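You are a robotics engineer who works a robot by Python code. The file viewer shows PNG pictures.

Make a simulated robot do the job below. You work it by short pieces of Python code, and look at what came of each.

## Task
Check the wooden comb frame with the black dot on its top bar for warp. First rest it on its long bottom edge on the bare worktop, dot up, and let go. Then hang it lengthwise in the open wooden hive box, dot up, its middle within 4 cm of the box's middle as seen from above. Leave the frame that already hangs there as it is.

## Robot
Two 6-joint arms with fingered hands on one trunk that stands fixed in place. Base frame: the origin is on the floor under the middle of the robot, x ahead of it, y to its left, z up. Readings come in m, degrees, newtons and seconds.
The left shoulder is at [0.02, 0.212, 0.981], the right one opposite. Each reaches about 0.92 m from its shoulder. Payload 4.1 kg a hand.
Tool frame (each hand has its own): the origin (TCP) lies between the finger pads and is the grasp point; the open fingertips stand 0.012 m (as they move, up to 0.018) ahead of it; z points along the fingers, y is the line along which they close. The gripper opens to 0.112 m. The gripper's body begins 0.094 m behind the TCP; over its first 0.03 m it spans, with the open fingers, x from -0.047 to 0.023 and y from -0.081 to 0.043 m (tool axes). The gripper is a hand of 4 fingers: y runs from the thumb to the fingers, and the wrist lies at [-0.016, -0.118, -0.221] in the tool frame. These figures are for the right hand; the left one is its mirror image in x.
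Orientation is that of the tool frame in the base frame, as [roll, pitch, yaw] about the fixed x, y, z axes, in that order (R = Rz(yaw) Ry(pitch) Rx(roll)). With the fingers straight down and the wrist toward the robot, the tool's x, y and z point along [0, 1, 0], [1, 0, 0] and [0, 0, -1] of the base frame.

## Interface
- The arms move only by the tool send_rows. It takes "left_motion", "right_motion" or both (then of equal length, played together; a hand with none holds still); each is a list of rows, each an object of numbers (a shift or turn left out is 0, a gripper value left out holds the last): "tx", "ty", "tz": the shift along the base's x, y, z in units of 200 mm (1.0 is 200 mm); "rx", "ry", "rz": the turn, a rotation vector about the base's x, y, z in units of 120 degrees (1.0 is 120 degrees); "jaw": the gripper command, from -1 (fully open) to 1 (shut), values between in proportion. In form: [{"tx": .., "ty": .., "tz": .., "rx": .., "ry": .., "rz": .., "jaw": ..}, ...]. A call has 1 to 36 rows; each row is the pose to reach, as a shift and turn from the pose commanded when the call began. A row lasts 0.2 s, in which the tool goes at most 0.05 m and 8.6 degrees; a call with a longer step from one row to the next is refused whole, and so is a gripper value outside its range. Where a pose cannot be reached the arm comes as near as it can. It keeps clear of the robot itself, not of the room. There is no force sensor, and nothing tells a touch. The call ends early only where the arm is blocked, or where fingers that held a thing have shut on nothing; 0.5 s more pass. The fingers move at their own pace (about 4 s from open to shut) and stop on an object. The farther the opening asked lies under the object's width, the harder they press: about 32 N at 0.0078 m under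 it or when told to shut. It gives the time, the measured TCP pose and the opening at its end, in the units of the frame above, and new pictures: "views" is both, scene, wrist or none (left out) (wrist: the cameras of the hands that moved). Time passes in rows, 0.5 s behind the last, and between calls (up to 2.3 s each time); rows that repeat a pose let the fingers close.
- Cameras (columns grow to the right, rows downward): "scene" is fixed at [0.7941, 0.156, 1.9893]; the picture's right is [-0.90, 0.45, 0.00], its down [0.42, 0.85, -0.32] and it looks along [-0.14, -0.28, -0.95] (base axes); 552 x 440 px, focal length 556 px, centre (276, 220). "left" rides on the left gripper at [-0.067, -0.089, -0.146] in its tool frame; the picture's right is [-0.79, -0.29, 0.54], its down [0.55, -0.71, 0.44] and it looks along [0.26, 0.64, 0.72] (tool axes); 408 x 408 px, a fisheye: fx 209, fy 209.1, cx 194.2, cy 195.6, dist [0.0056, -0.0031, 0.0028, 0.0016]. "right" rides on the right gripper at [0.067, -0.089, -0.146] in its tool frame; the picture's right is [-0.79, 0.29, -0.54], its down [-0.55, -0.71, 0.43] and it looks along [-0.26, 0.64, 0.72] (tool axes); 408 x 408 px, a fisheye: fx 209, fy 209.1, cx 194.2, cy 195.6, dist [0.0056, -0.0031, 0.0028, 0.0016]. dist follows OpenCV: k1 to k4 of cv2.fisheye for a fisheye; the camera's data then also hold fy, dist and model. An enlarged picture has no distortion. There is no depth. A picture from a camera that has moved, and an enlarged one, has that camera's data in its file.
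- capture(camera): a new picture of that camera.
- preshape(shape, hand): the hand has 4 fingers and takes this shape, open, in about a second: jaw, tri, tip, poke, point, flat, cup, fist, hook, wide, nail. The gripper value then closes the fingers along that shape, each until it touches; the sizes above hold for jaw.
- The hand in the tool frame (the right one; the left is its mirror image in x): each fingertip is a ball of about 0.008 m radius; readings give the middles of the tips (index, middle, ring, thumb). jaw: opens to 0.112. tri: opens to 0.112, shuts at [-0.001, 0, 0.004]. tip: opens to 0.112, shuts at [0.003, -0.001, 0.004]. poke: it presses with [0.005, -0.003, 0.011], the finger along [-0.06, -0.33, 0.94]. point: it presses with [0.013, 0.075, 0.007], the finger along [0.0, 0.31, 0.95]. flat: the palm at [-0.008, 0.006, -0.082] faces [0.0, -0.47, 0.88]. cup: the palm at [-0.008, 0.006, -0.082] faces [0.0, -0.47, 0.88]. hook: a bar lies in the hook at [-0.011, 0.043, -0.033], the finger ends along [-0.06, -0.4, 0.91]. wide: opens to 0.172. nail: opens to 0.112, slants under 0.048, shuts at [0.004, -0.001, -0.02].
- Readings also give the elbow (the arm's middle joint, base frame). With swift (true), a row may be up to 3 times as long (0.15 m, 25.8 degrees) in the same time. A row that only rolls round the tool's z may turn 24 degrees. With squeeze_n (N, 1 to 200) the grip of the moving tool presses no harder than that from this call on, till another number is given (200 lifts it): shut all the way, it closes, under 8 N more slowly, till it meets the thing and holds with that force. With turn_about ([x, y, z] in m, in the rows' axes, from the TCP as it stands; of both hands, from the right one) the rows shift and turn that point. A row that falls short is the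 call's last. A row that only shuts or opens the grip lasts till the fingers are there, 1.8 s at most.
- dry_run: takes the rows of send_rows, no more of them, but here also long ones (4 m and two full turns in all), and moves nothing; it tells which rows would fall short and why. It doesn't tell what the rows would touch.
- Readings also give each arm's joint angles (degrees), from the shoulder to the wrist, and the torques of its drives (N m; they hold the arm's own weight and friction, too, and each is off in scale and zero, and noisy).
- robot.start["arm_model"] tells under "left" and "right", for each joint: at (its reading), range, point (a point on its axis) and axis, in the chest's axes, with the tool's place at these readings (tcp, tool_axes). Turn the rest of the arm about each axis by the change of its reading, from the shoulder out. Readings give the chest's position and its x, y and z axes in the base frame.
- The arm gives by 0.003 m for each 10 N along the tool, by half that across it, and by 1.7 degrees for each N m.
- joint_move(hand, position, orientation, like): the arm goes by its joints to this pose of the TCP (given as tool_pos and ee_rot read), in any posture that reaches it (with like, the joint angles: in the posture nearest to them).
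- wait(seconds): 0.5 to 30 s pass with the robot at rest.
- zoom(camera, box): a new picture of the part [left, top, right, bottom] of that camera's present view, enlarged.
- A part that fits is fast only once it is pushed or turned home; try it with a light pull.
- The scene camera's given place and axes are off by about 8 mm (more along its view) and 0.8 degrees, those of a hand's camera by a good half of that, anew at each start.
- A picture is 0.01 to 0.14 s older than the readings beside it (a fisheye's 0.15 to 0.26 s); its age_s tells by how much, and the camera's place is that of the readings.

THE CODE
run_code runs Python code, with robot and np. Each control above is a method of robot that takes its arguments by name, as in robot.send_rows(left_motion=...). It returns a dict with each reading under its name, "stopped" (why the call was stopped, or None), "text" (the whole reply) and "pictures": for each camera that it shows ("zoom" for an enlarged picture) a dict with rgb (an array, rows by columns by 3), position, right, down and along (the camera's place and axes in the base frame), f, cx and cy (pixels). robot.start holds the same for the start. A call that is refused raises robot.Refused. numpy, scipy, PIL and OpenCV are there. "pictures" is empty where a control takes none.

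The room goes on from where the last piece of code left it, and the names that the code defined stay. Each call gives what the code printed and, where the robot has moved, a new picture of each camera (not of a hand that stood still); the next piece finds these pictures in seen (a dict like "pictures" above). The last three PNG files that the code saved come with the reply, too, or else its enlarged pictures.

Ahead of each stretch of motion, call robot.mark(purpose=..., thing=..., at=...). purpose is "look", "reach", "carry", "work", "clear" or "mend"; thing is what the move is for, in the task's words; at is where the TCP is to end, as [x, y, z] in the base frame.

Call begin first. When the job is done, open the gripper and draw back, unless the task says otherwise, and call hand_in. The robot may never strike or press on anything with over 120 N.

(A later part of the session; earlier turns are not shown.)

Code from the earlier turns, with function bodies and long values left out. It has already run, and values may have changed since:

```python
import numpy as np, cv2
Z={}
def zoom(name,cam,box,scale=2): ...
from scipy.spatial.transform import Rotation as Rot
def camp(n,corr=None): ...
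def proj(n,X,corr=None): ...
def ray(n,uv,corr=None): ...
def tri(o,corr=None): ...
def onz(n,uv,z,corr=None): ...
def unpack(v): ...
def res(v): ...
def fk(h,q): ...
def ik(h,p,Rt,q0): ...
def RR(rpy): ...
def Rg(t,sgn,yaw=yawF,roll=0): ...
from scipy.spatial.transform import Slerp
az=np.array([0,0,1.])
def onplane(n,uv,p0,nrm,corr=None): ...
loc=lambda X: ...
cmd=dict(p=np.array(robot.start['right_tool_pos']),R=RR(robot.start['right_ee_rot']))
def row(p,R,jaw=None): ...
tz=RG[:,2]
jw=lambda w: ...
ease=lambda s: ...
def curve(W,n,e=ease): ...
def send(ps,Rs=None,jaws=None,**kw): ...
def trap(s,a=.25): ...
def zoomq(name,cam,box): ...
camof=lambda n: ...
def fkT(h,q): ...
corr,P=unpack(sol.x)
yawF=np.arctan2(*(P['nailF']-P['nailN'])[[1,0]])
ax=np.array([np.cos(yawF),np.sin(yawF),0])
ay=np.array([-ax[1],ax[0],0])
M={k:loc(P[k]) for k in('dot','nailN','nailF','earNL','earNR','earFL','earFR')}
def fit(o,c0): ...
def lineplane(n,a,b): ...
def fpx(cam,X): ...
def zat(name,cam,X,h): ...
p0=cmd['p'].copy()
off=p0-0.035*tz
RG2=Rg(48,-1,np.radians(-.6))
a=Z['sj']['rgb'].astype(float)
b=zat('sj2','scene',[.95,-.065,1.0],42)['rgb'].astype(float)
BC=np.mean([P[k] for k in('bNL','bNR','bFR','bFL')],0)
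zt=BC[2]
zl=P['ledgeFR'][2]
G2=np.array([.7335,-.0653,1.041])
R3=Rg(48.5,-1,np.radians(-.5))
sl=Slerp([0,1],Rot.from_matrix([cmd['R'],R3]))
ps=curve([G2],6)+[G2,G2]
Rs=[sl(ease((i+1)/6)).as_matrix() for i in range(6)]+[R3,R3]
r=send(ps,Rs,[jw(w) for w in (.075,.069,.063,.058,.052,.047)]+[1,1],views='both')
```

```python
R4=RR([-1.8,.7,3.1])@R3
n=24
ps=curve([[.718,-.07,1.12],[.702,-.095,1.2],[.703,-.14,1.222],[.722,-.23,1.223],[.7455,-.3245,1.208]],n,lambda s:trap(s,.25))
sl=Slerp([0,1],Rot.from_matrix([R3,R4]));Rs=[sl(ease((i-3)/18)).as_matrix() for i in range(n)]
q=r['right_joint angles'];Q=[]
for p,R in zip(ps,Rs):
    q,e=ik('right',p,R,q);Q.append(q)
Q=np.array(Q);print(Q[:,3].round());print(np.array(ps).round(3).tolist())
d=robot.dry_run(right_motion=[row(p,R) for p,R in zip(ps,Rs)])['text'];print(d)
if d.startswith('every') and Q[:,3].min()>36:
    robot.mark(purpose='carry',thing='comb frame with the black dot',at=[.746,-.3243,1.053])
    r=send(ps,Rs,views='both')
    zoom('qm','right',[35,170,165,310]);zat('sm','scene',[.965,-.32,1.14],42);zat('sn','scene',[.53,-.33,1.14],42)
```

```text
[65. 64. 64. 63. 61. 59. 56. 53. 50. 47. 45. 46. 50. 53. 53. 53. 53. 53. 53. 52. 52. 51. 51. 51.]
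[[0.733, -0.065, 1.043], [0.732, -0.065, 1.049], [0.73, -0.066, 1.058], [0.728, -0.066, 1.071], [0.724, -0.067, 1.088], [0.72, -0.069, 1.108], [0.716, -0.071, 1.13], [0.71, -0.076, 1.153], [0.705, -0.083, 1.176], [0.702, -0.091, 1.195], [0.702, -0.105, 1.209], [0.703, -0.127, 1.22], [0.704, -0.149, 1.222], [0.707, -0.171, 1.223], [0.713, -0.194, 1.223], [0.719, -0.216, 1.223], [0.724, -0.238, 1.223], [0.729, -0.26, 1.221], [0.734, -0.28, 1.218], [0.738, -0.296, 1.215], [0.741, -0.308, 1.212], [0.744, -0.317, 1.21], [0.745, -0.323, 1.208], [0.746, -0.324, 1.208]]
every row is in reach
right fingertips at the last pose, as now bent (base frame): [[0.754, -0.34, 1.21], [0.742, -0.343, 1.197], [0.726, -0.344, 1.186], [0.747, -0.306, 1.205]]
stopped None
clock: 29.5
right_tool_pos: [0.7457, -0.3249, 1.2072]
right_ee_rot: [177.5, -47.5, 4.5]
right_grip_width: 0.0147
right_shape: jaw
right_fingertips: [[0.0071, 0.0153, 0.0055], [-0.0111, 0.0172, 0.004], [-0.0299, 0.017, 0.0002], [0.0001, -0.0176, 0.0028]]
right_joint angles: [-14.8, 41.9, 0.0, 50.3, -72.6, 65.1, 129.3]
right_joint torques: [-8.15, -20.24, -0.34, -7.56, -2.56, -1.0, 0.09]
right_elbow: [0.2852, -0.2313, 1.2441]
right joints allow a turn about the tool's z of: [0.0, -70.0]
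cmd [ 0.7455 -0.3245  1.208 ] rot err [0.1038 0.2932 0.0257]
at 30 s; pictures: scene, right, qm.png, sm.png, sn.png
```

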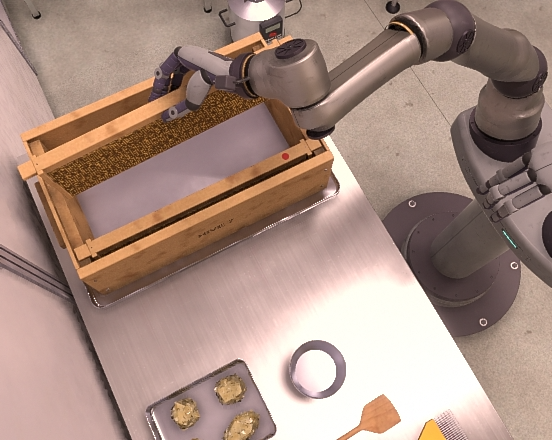

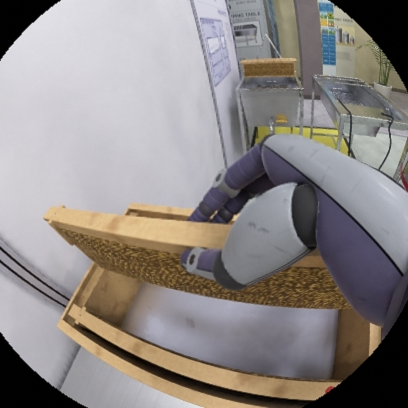

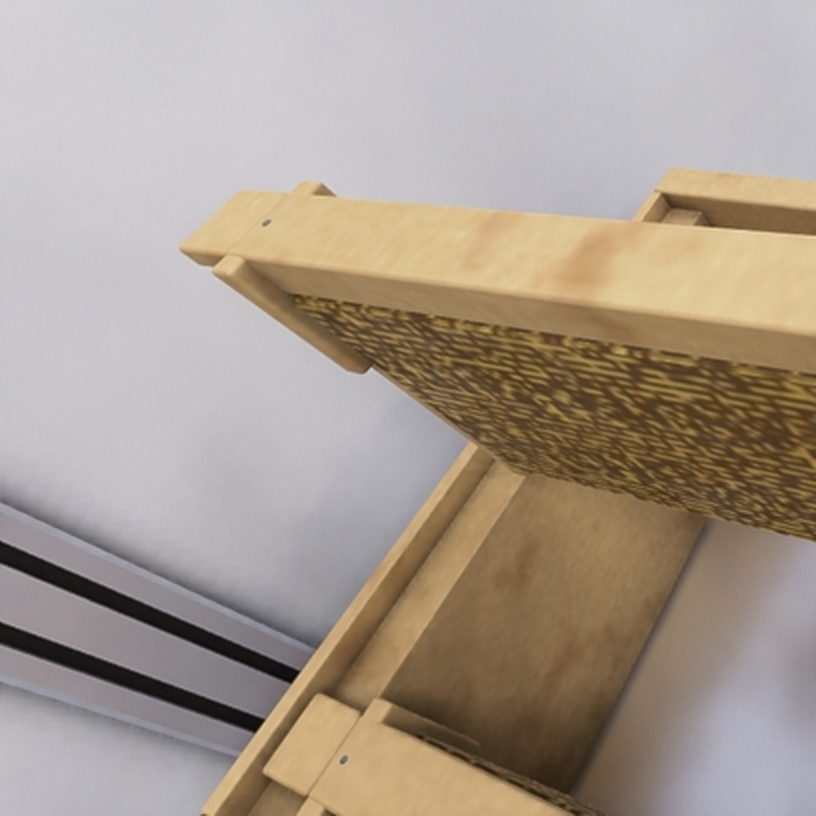

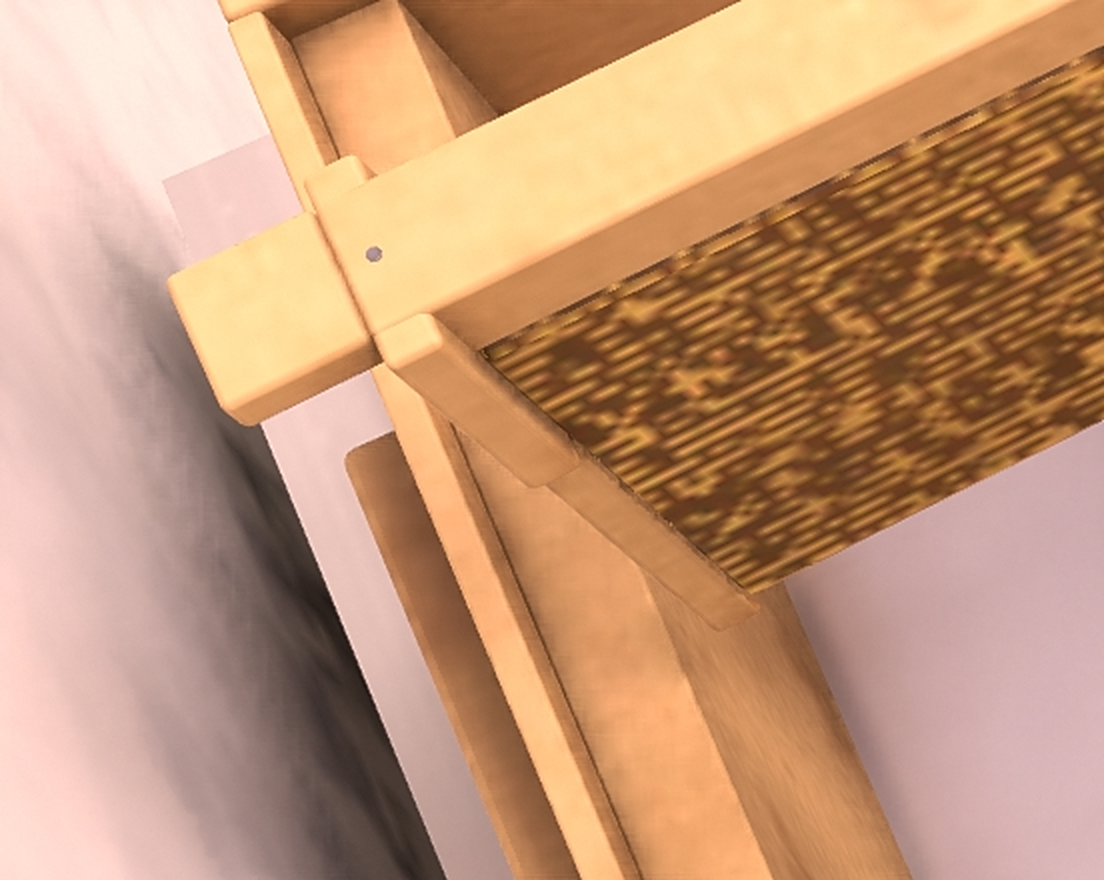

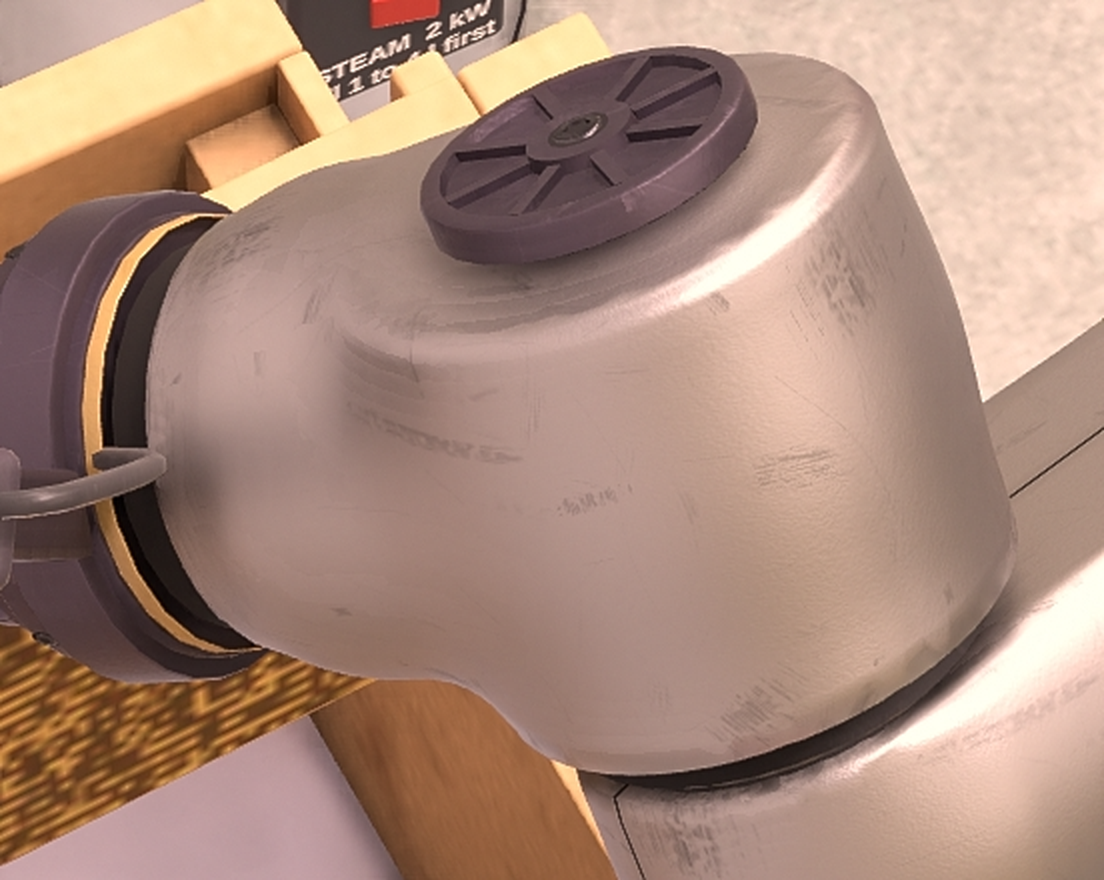

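```python
Fc,FR=fit([('sm','nailF',(374,254)),('sm','earFR',(167,279)),('sm','earFL',(221,408)),('sm','botFL',(717,632)),('sm','wFL',(532,488)),
('sn','earNR',(583,11)),('sn','tNR',(438,51)),
('qm','nailF',(266,223)),('qm','earFL',(178,248)),('qm','earFR',(241,190)),('qm','wFL',(350,372)),('qm','botFL',(515,473))],cmd['p'])
print(proj('qm',P['bFR'],corr),'(671,168)',proj('qm',P['ledgeFR'],corr),'(699,211)')
bl=lambda X:np.array([ax,ay,az])@(X-BC)
for k in('botNL','botFL','earNL','earFL'):print(k,bl(Fc+FR@M[k]))
print('ledge edge',bl(onz('qm',(525,477),zl,corr)),bl(onz('qm',(384,692),zl,corr)))
print('other nail',bl(tri(dict(qm=(344,760),sh=(714,564)),corr)))
```

```text
centre [ 0.7481 -0.3217  1.2188] rpy [-1.43  2.32  2.33] res mm [0.8 0.6 0.3 0.9 1.1 0.5 1.4 0.1 0.6 0.2 0.7 0.8]
botNL [ 0.5273 -0.3221  1.0889]
botNR [ 0.5283 -0.3461  1.0895]
botFL [ 0.957  -0.3047  1.0714]
botFR [ 0.958  -0.3286  1.072 ]
[668.5826 170.4262] (671,168) [697.0575 215.5465] (699,211)
botNL [-0.219   0.0068  0.0258]
botFL [0.211  0.015  0.0083]
earNL [-0.2379  0.0091  0.1633]
earFL [0.2401 0.0186 0.1447]
ledge edge [ 0.2219  0.0105 -0.0101] [ 0.2213  0.0899 -0.0101]
other nail [ 0.2114  0.1096 -0.002 ]
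at 30 s; pictures: none, as the robot has not moved
```

```python
dR=RR([0,0,np.degrees(yawF)])@FR.T
R5=dR@cmd['R'];offs=dR@(cmd['p']-Fc);print(offs)
for dy in (-.015,0,.015):
    tgt=BC+ay*dy+offs+[0,0,-.004]
    q,e=ik('right',tgt,R5,r['right_joint angles']);T=fkT('right',q);a6=T[5]['a']
    print(dy,tgt,q.round(1),e,'cap',T[5]['p']+.095*a6,(T[5]['p']+.095*a6)[2]-.025*np.hypot(*a6[:2]))
    print(robot.dry_run(right_motion=[row(tgt+[0,0,.12],R5),row(tgt+[0,0,.05],R5),row(tgt,R5)])['text'].split('\n')[0])
```

```text
[-0.0022 -0.0025 -0.011 ]
-0.015 [ 0.7445 -0.3417  1.0481] [ -4.6  38.    0.   87.2 -97.5  51.5 170.5] 3.0264852351529075e-08 cap [ 0.5079 -0.2165  1.0984] 1.08413738013955
every row is in reach
0 [ 0.7442 -0.3267  1.0481] [ -6.2  38.4   0.   87.4 -97.   52.8 171.1] 1.254511689097407e-09 cap [ 0.5071 -0.2023  1.0987] 1.0843006435772773
every row is in reach
0.015 [ 0.7438 -0.3117  1.0481] [ -7.7  38.9   0.   87.5 -96.4  54.1 171.7] 7.552161311644804e-09 cap [ 0.5063 -0.1881  1.0989] 1.0844501353450469
every row is in reach
at 30 s; pictures: scene
```

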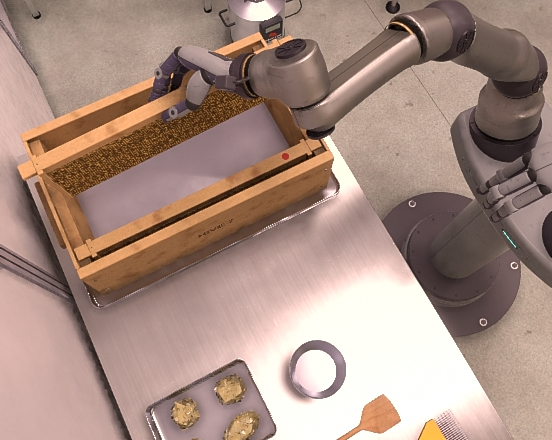

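```python
dR=RR([-.4,.4,np.degrees(yawF)])@FR.T
R5=dR@cmd['R'];offs=dR@(cmd['p']-Fc)
seat=BC+ay*(-.004)+offs+[0,0,-.001]
robot.mark(purpose='carry',thing='comb frame with the black dot',at=seat.tolist())
n=13;p0=cmd['p'].copy();end=seat+[0,0,.022]
ps=[np.r_[p0[:2]+(end-p0)[:2]*ease((i+1)/4),p0[2]+(end-p0)[2]*ease((i+1)/n)] for i in range(n)]
sl=Slerp([0,1],Rot.from_matrix([cmd['R'],R5]));Rs=[sl(ease((i+1)/4)).as_matrix() for i in range(n)]
r=send(ps,Rs,views='both')
zoom('qn','right',[35,170,165,310]);zat('so','scene',[.965,-.325,1.06],35);zat('sp','scene',[.53,-.33,1.08],35)
```

```text
stopped None
clock: 32.5
right_tool_pos: [0.7447, -0.3316, 1.0721]
right_ee_rot: [179.3, -49.5, 2.1]
right_grip_width: 0.0148
right_shape: jaw
right_fingertips: [[0.0071, 0.0153, 0.0055], [-0.0111, 0.0172, 0.004], [-0.0299, 0.017, 0.0002], [0.0002, -0.019, 0.0031]]
right_joint angles: [-7.2, 37.6, 0.0, 84.2, -92.9, 53.5, 165.2]
right_joint torques: [-8.04, -19.62, -0.32, -8.47, -1.9, 0.29, 0.02]
right_elbow: [0.2734, -0.273, 1.2485]
right joints allow a turn about the tool's z of: [40.0, -50.0]
cmd [ 0.7442 -0.3307  1.0732] rot err [0.3249 0.2509 0.0963]
at 32 s; pictures: scene, right, qn.png, so.png, sp.png
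```

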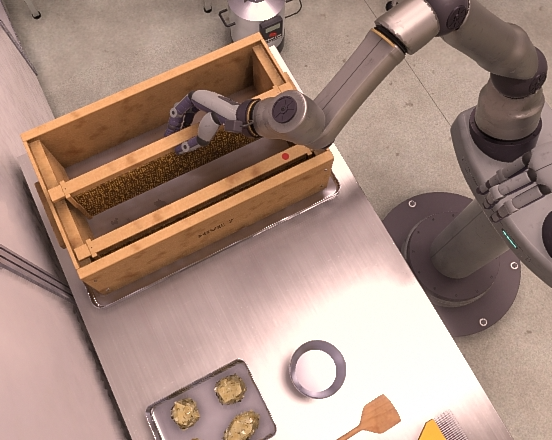

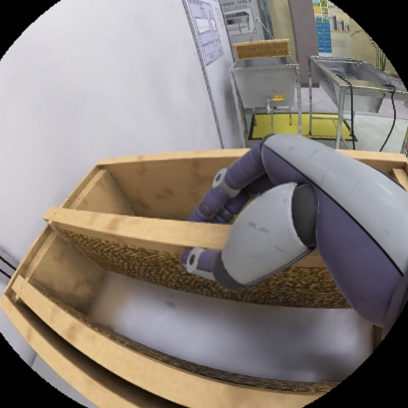

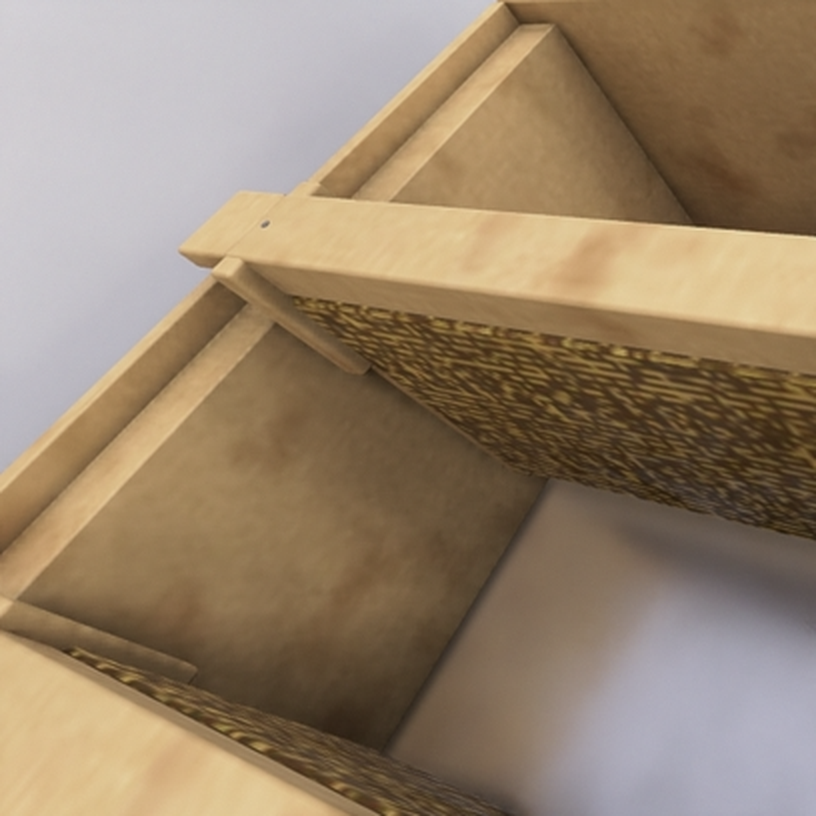

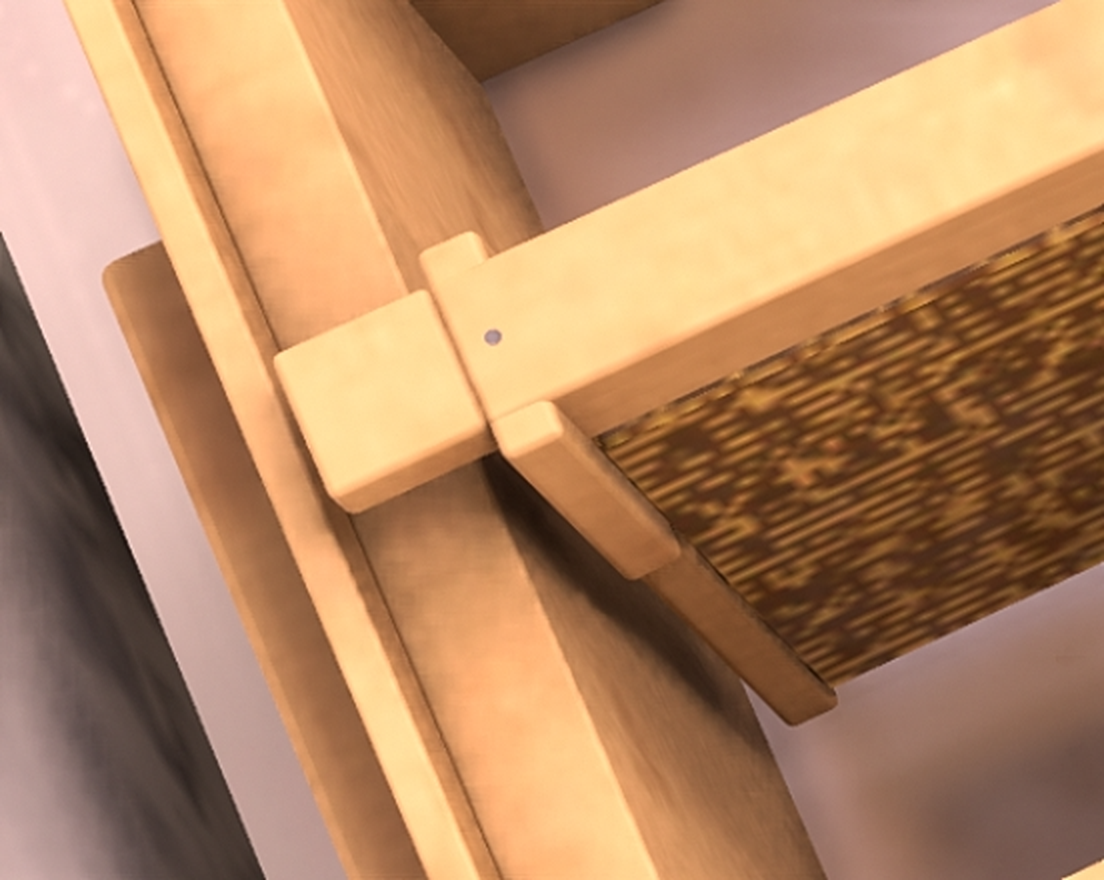

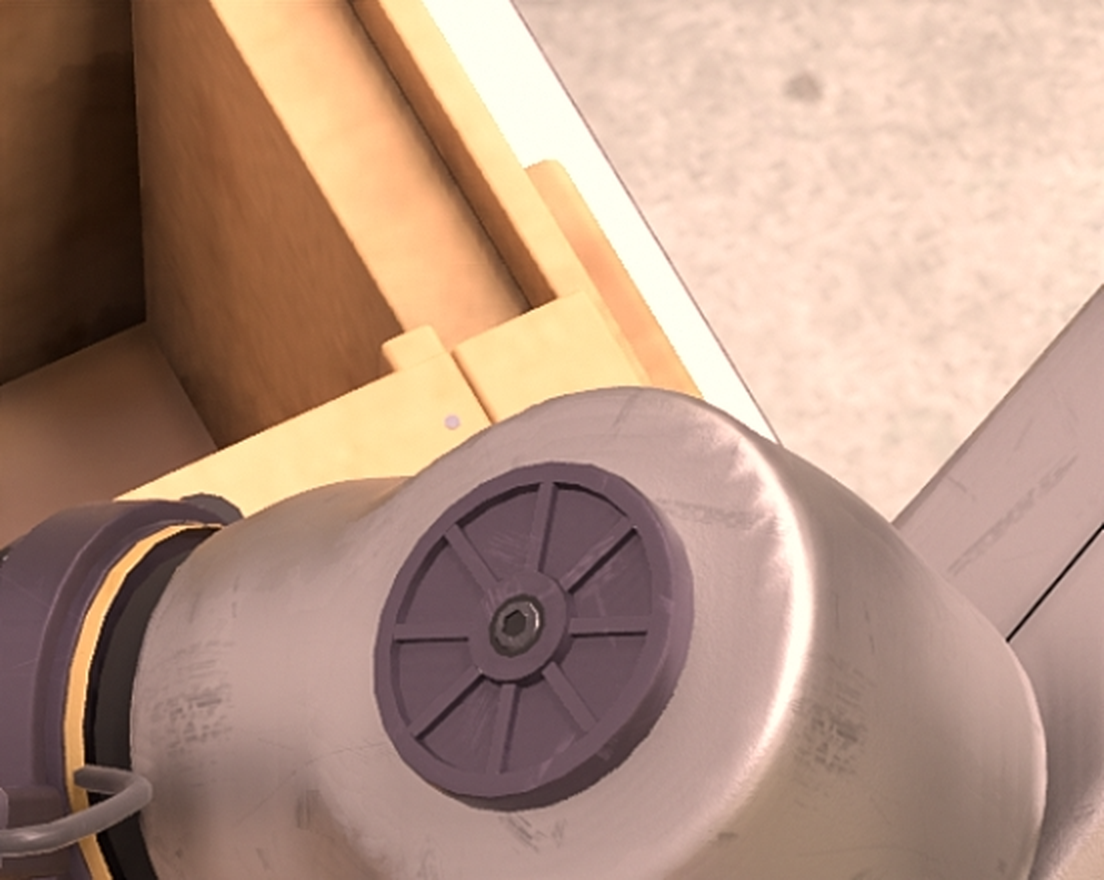

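```python
Fc,FR=fit([('so','nailF',(492.5,337)),('so','earFR',(274,355)),('so','earFL',(332,496)),('so','botFL',(790,727)),('so','wFL',(630,580)),
('sp','earNR',(583,291)),('sp','tNR',(429,323)),('sp','nailN',(451.5,422)),
('qn','nailF',(265,224)),('qn','earFL',(177,249)),('qn','earFR',(240,191)),('qn','wFL',(350,373)),('qn','botFL',(515,474))],cmd['p'])
for k in('botNL','botFL','earNL','earFL'):print(k,bl(Fc+FR@M[k]))
print(proj('qn',P['ledgeFR'],corr),'(553,24)')
print('rim inner far',bl(onz('so',(112,0),zt,corr)),bl(onz('so',(475,880),zt,corr)),'near',bl(onz('sp',(380,0),zt,corr)),bl(onz('sp',(555,296),zt,corr)))
print(bl(Fc))
```

```text
centre [ 0.7456 -0.3284  1.0826] rpy [-0.47  0.52  1.07] res mm [0.8 0.4 0.8 1.5 1.3 0.4 1.6 0.4 0.3 0.7 0.4 0.8 1. ]
botNL [ 0.5289 -0.3216  0.9459]
botNR [ 0.5294 -0.3456  0.9461]
botFL [ 0.9592 -0.3135  0.942 ]
botFR [ 0.9597 -0.3375  0.9422]
botNL [-0.2173  0.0073 -0.1171]
botFL [ 0.213   0.0061 -0.1211]
earNL [-0.2405  0.0078  0.0197]
earFL [0.2379 0.0068 0.0161]
[545.0367  26.1436] (553,24)
rim inner far [ 0.2427 -0.0876  0.    ] [0.2433 0.0621 0.    ] near [-0.2429 -0.0862  0.    ] [-0.2426 -0.0271  0.    ]
[-0.0009 -0.0042  0.0195]
at 32 s; pictures: none, as the robot has not moved
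```

```python
p0=cmd['p'].copy();seat=p0+[.001,0,-.023]
robot.mark(purpose='carry',thing='comb frame with the black dot',at=seat.tolist())
n=6
ps=[np.r_[p0[:2]+(seat-p0)[:2]*ease((i+1)/2),p0[2]+(seat-p0)[2]*ease((i+1)/n)] for i in range(n)]
r=send(ps,views='both')
zoom('qn','right',[35,170,165,310]);zat('so','scene',[.965,-.325,1.06],35);zat('sp','scene',[.53,-.33,1.08],35)
```

```text
stopped None
clock: 33.8
right_tool_pos: [0.7439, -0.331, 1.0511]
right_ee_rot: [179.1, -49.7, 2.2]
right_grip_width: 0.0148
right_shape: jaw
right_fingertips: [[0.0071, 0.0153, 0.0055], [-0.0111, 0.0172, 0.004], [-0.0299, 0.017, 0.0002], [0.0002, -0.019, 0.0031]]
right_joint angles: [-6.0, 38.4, 0.0, 86.5, -96.1, 52.8, 169.4]
right_joint torques: [-7.14, -17.44, -0.35, -6.74, -1.53, 0.16, -0.04]
right_elbow: [0.2808, -0.2771, 1.2404]
right joints allow a turn about the tool's z of: [50.0, -50.0]
cmd [ 0.7452 -0.3307  1.0502] rot err [0.2028 0.0462 0.0443]
at 34 s; pictures: scene, right, qn.png, so.png, sp.png
```

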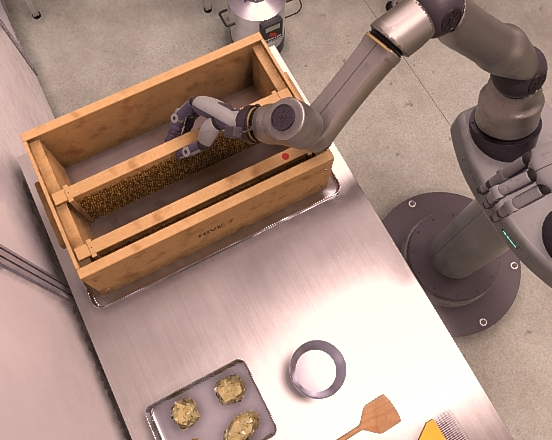

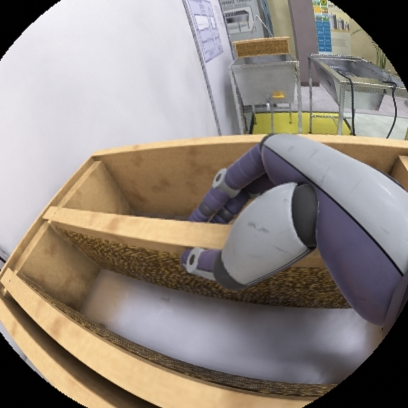

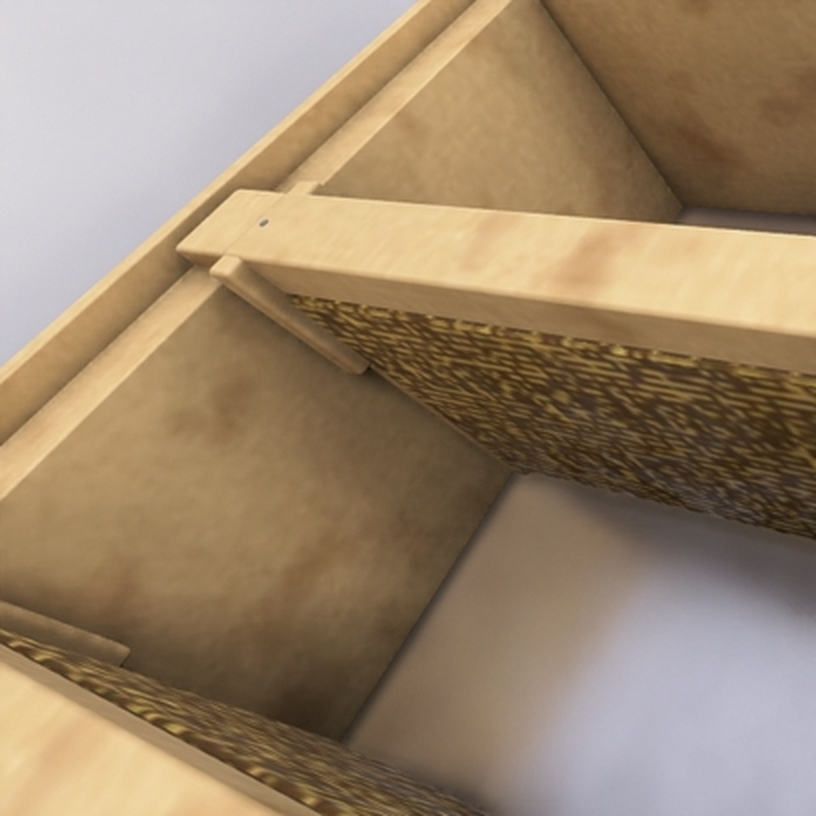

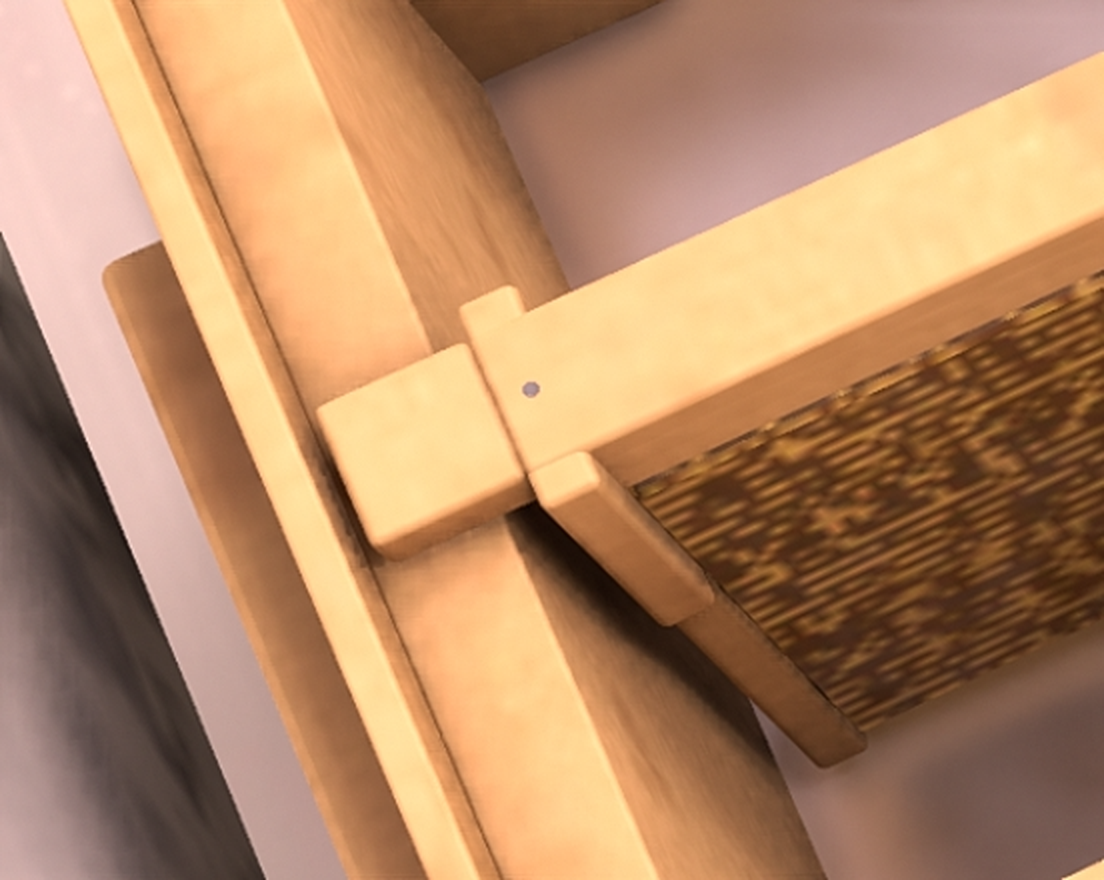

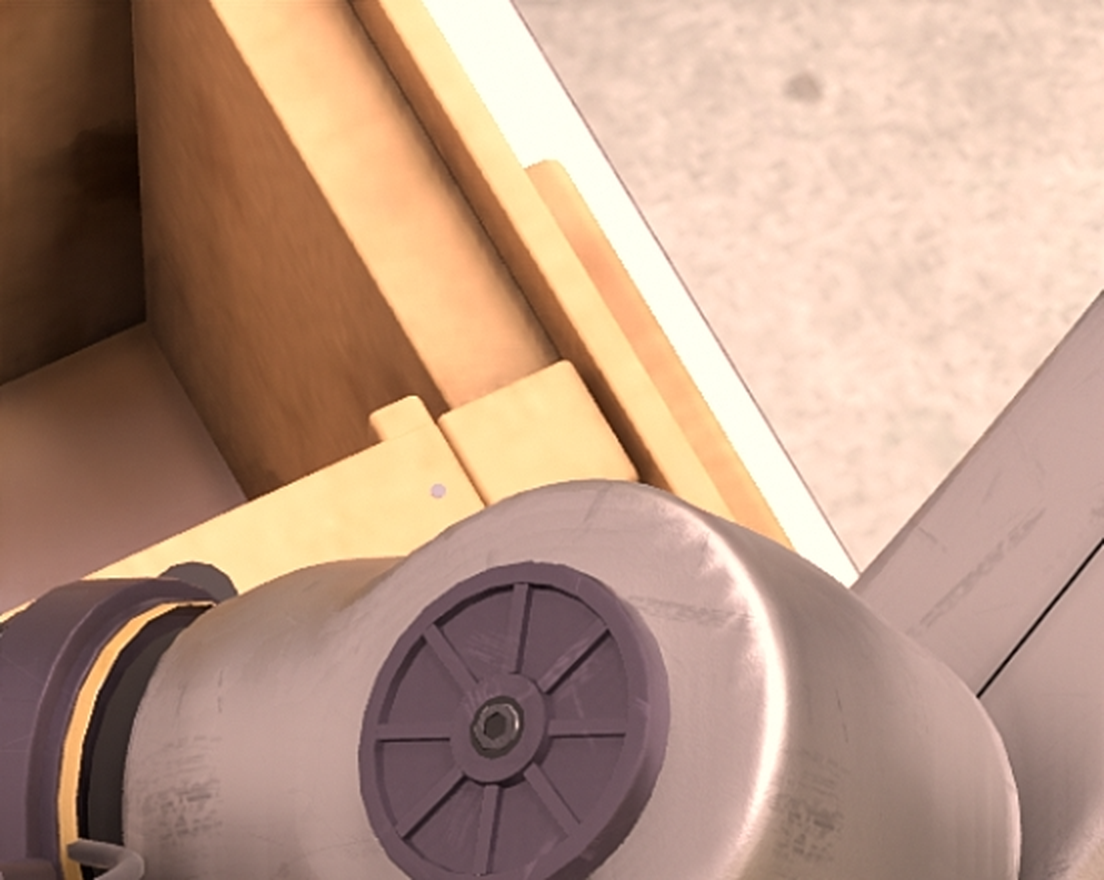

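```python
p0=cmd['p'].copy();end=np.array([.62,-.335,1.22])
ps=[p0]*3+curve([p0+[-.02,0,.07],end],11)
jaws=[jw(w) for w in(.018,.028,.045)]+[jw(min(.112,.045+.0061*(i+1))) for i in range(11)]
d=robot.dry_run(right_motion=[row(p,cmd['R']) for p in ps])['text'];print(d)
if d.startswith('every'):
    robot.mark(purpose='clear',thing='comb frame with the black dot',at=end.tolist())
    r=send(ps,jaws=jaws,views='both')
    zoom('qo','right',[35,170,200,330]);zoom('sq','scene',[10,120,130,315]);zoom('lh','left',[180,25,370,175])
```

```text
every row is in reach
right fingertips at the last pose, as now bent (base frame): [[0.629, -0.35, 1.222], [0.616, -0.352, 1.209], [0.601, -0.353, 1.197], [0.622, -0.316, 1.217]]
stopped None
clock: 38.1
right_tool_pos: [0.6198, -0.3351, 1.22]
right_ee_rot: [179.2, -49.5, 2.2]
right_grip_width: 0.1046
right_shape: jaw
right_fingertips: [[0.0122, 0.0621, 0.0044], [-0.0118, 0.0638, 0.0043], [-0.0342, 0.0632, 0.0], [0.0, -0.0644, 0.0015]]
right_joint angles: [-17.2, 15.9, 0.0, 93.1, -81.1, 63.2, 150.9]
right_joint torques: [-4.72, -10.69, -0.36, -7.12, -1.62, -0.11, -0.14]
right_elbow: [0.151, -0.292, 1.3201]
right joints allow a turn about the tool's z of: [50.0, -60.0]
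cmd [ 0.62  -0.335  1.22 ] rot err [0.2599 0.2486 0.1201]
at 39 s; pictures: scene, right, qo.png, sq.png, lh.png
```

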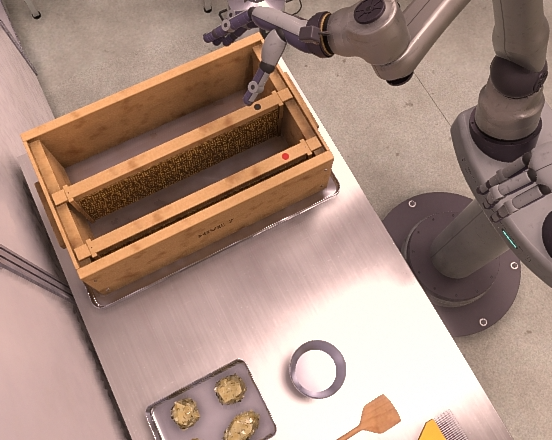

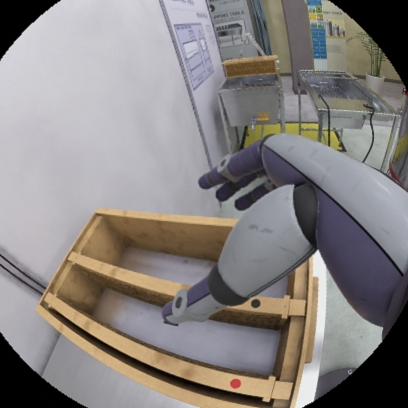

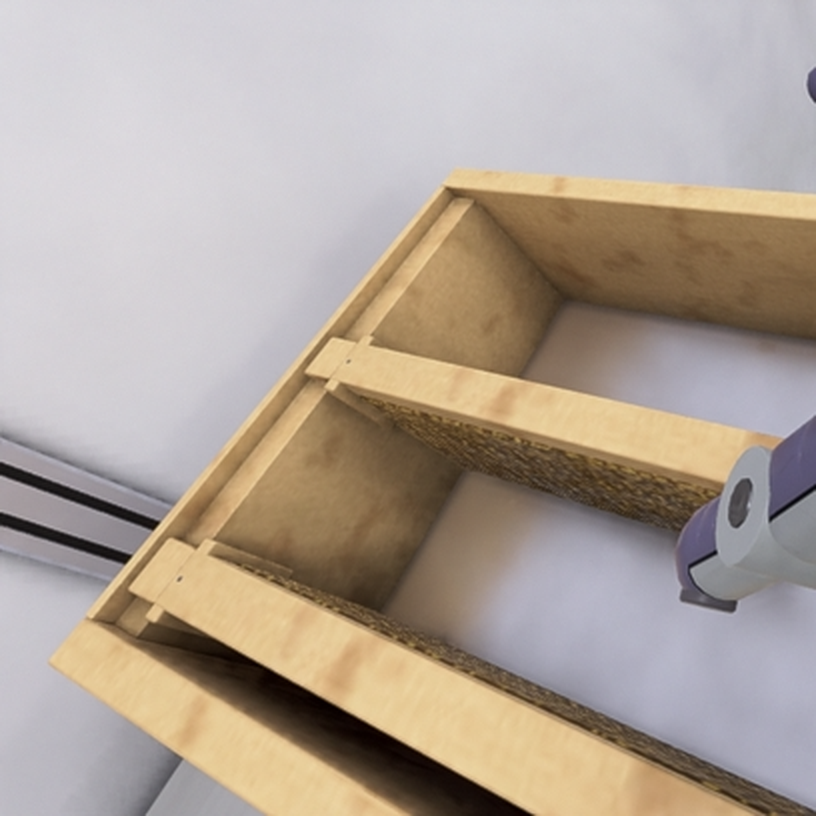

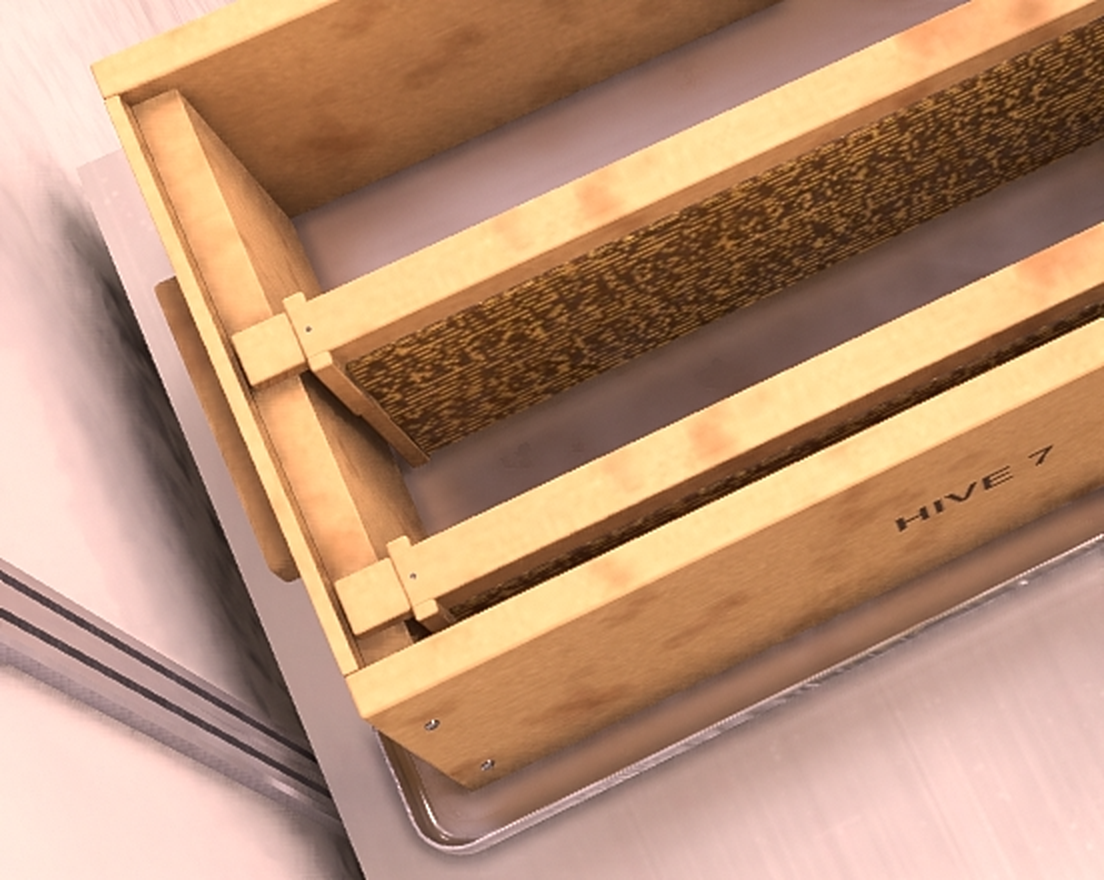

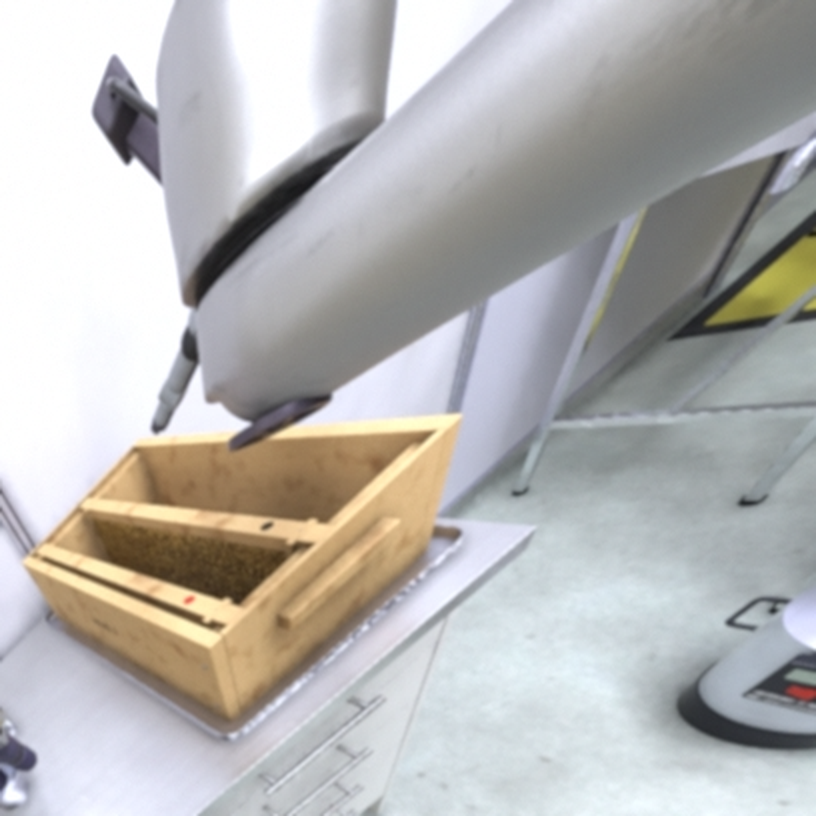

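```python
zoom('sr','scene',[240,25,360,215]);zoom('qp','right',[235,270,335,400])
nf=tri(dict(sq=(308,329),qo=(349,362)),corr)
g=Z['sr']['rgb'].astype(float).mean(2);u=proj('sr',BC+ax*-.169+ay*-.004,corr)/2
yy,xx=np.mgrid[:g.shape[0],:g.shape[1]];m=(np.hypot(xx-u[0],yy-u[1])<13)&(g<110);duv=(xx[m].mean()*2+1,yy[m].mean()*2+1)
dt=tri(dict(sr=duv,lh=(267,526)),corr)
mid=dt+(nf-dt)*.1689/(.1689+.2108);print('far nail',bl(nf),'dot',bl(dt),'middle',bl(mid))
```

```text
far nail [ 0.2111 -0.0051 -0.0026] dot [-0.1697 -0.0061 -0.002 ] middle [-0.0003 -0.0056 -0.0023]
at 42 s; pictures: sr.png, qp.png
```

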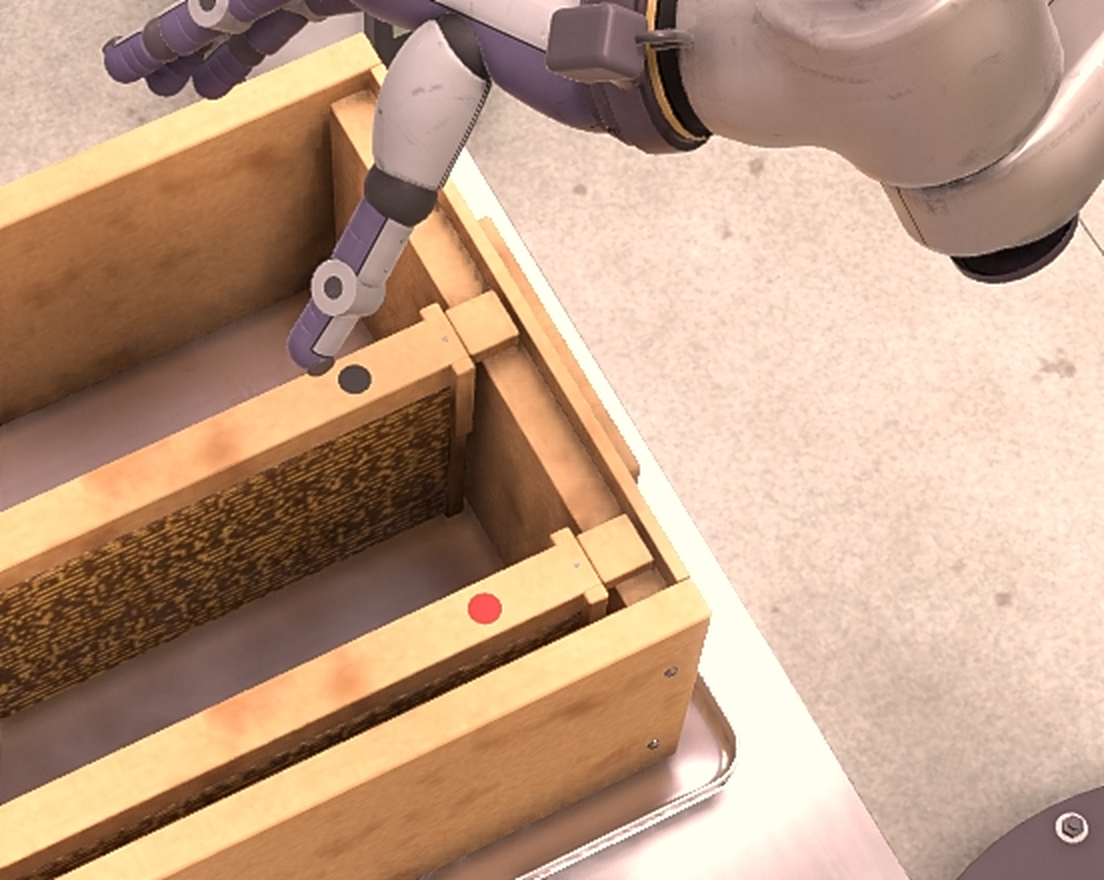

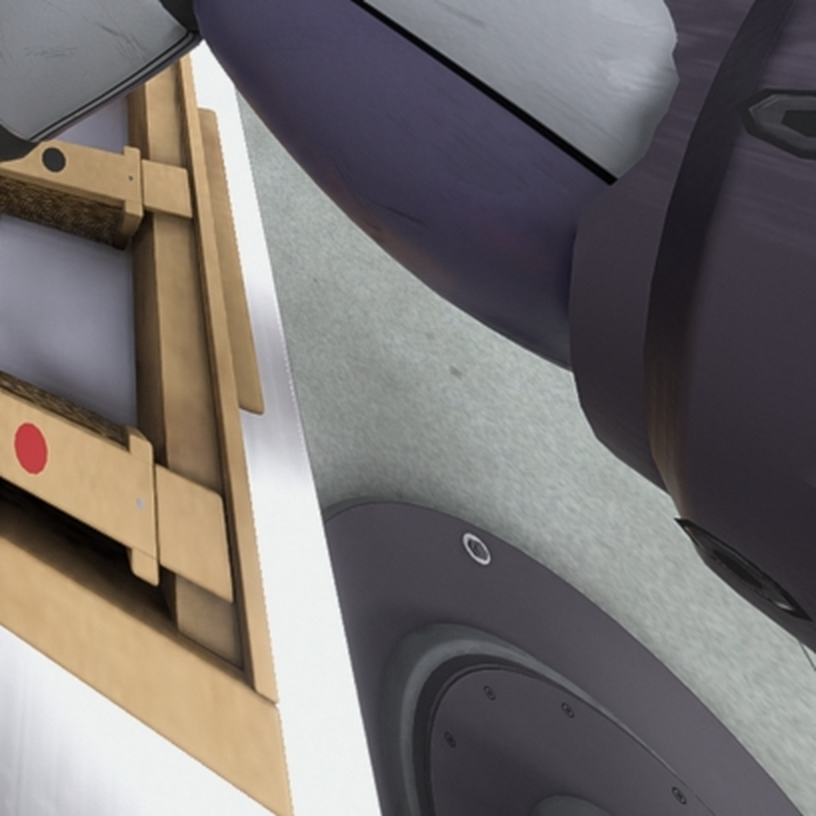

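Request:
hand_in()

```text
Handed in.
```

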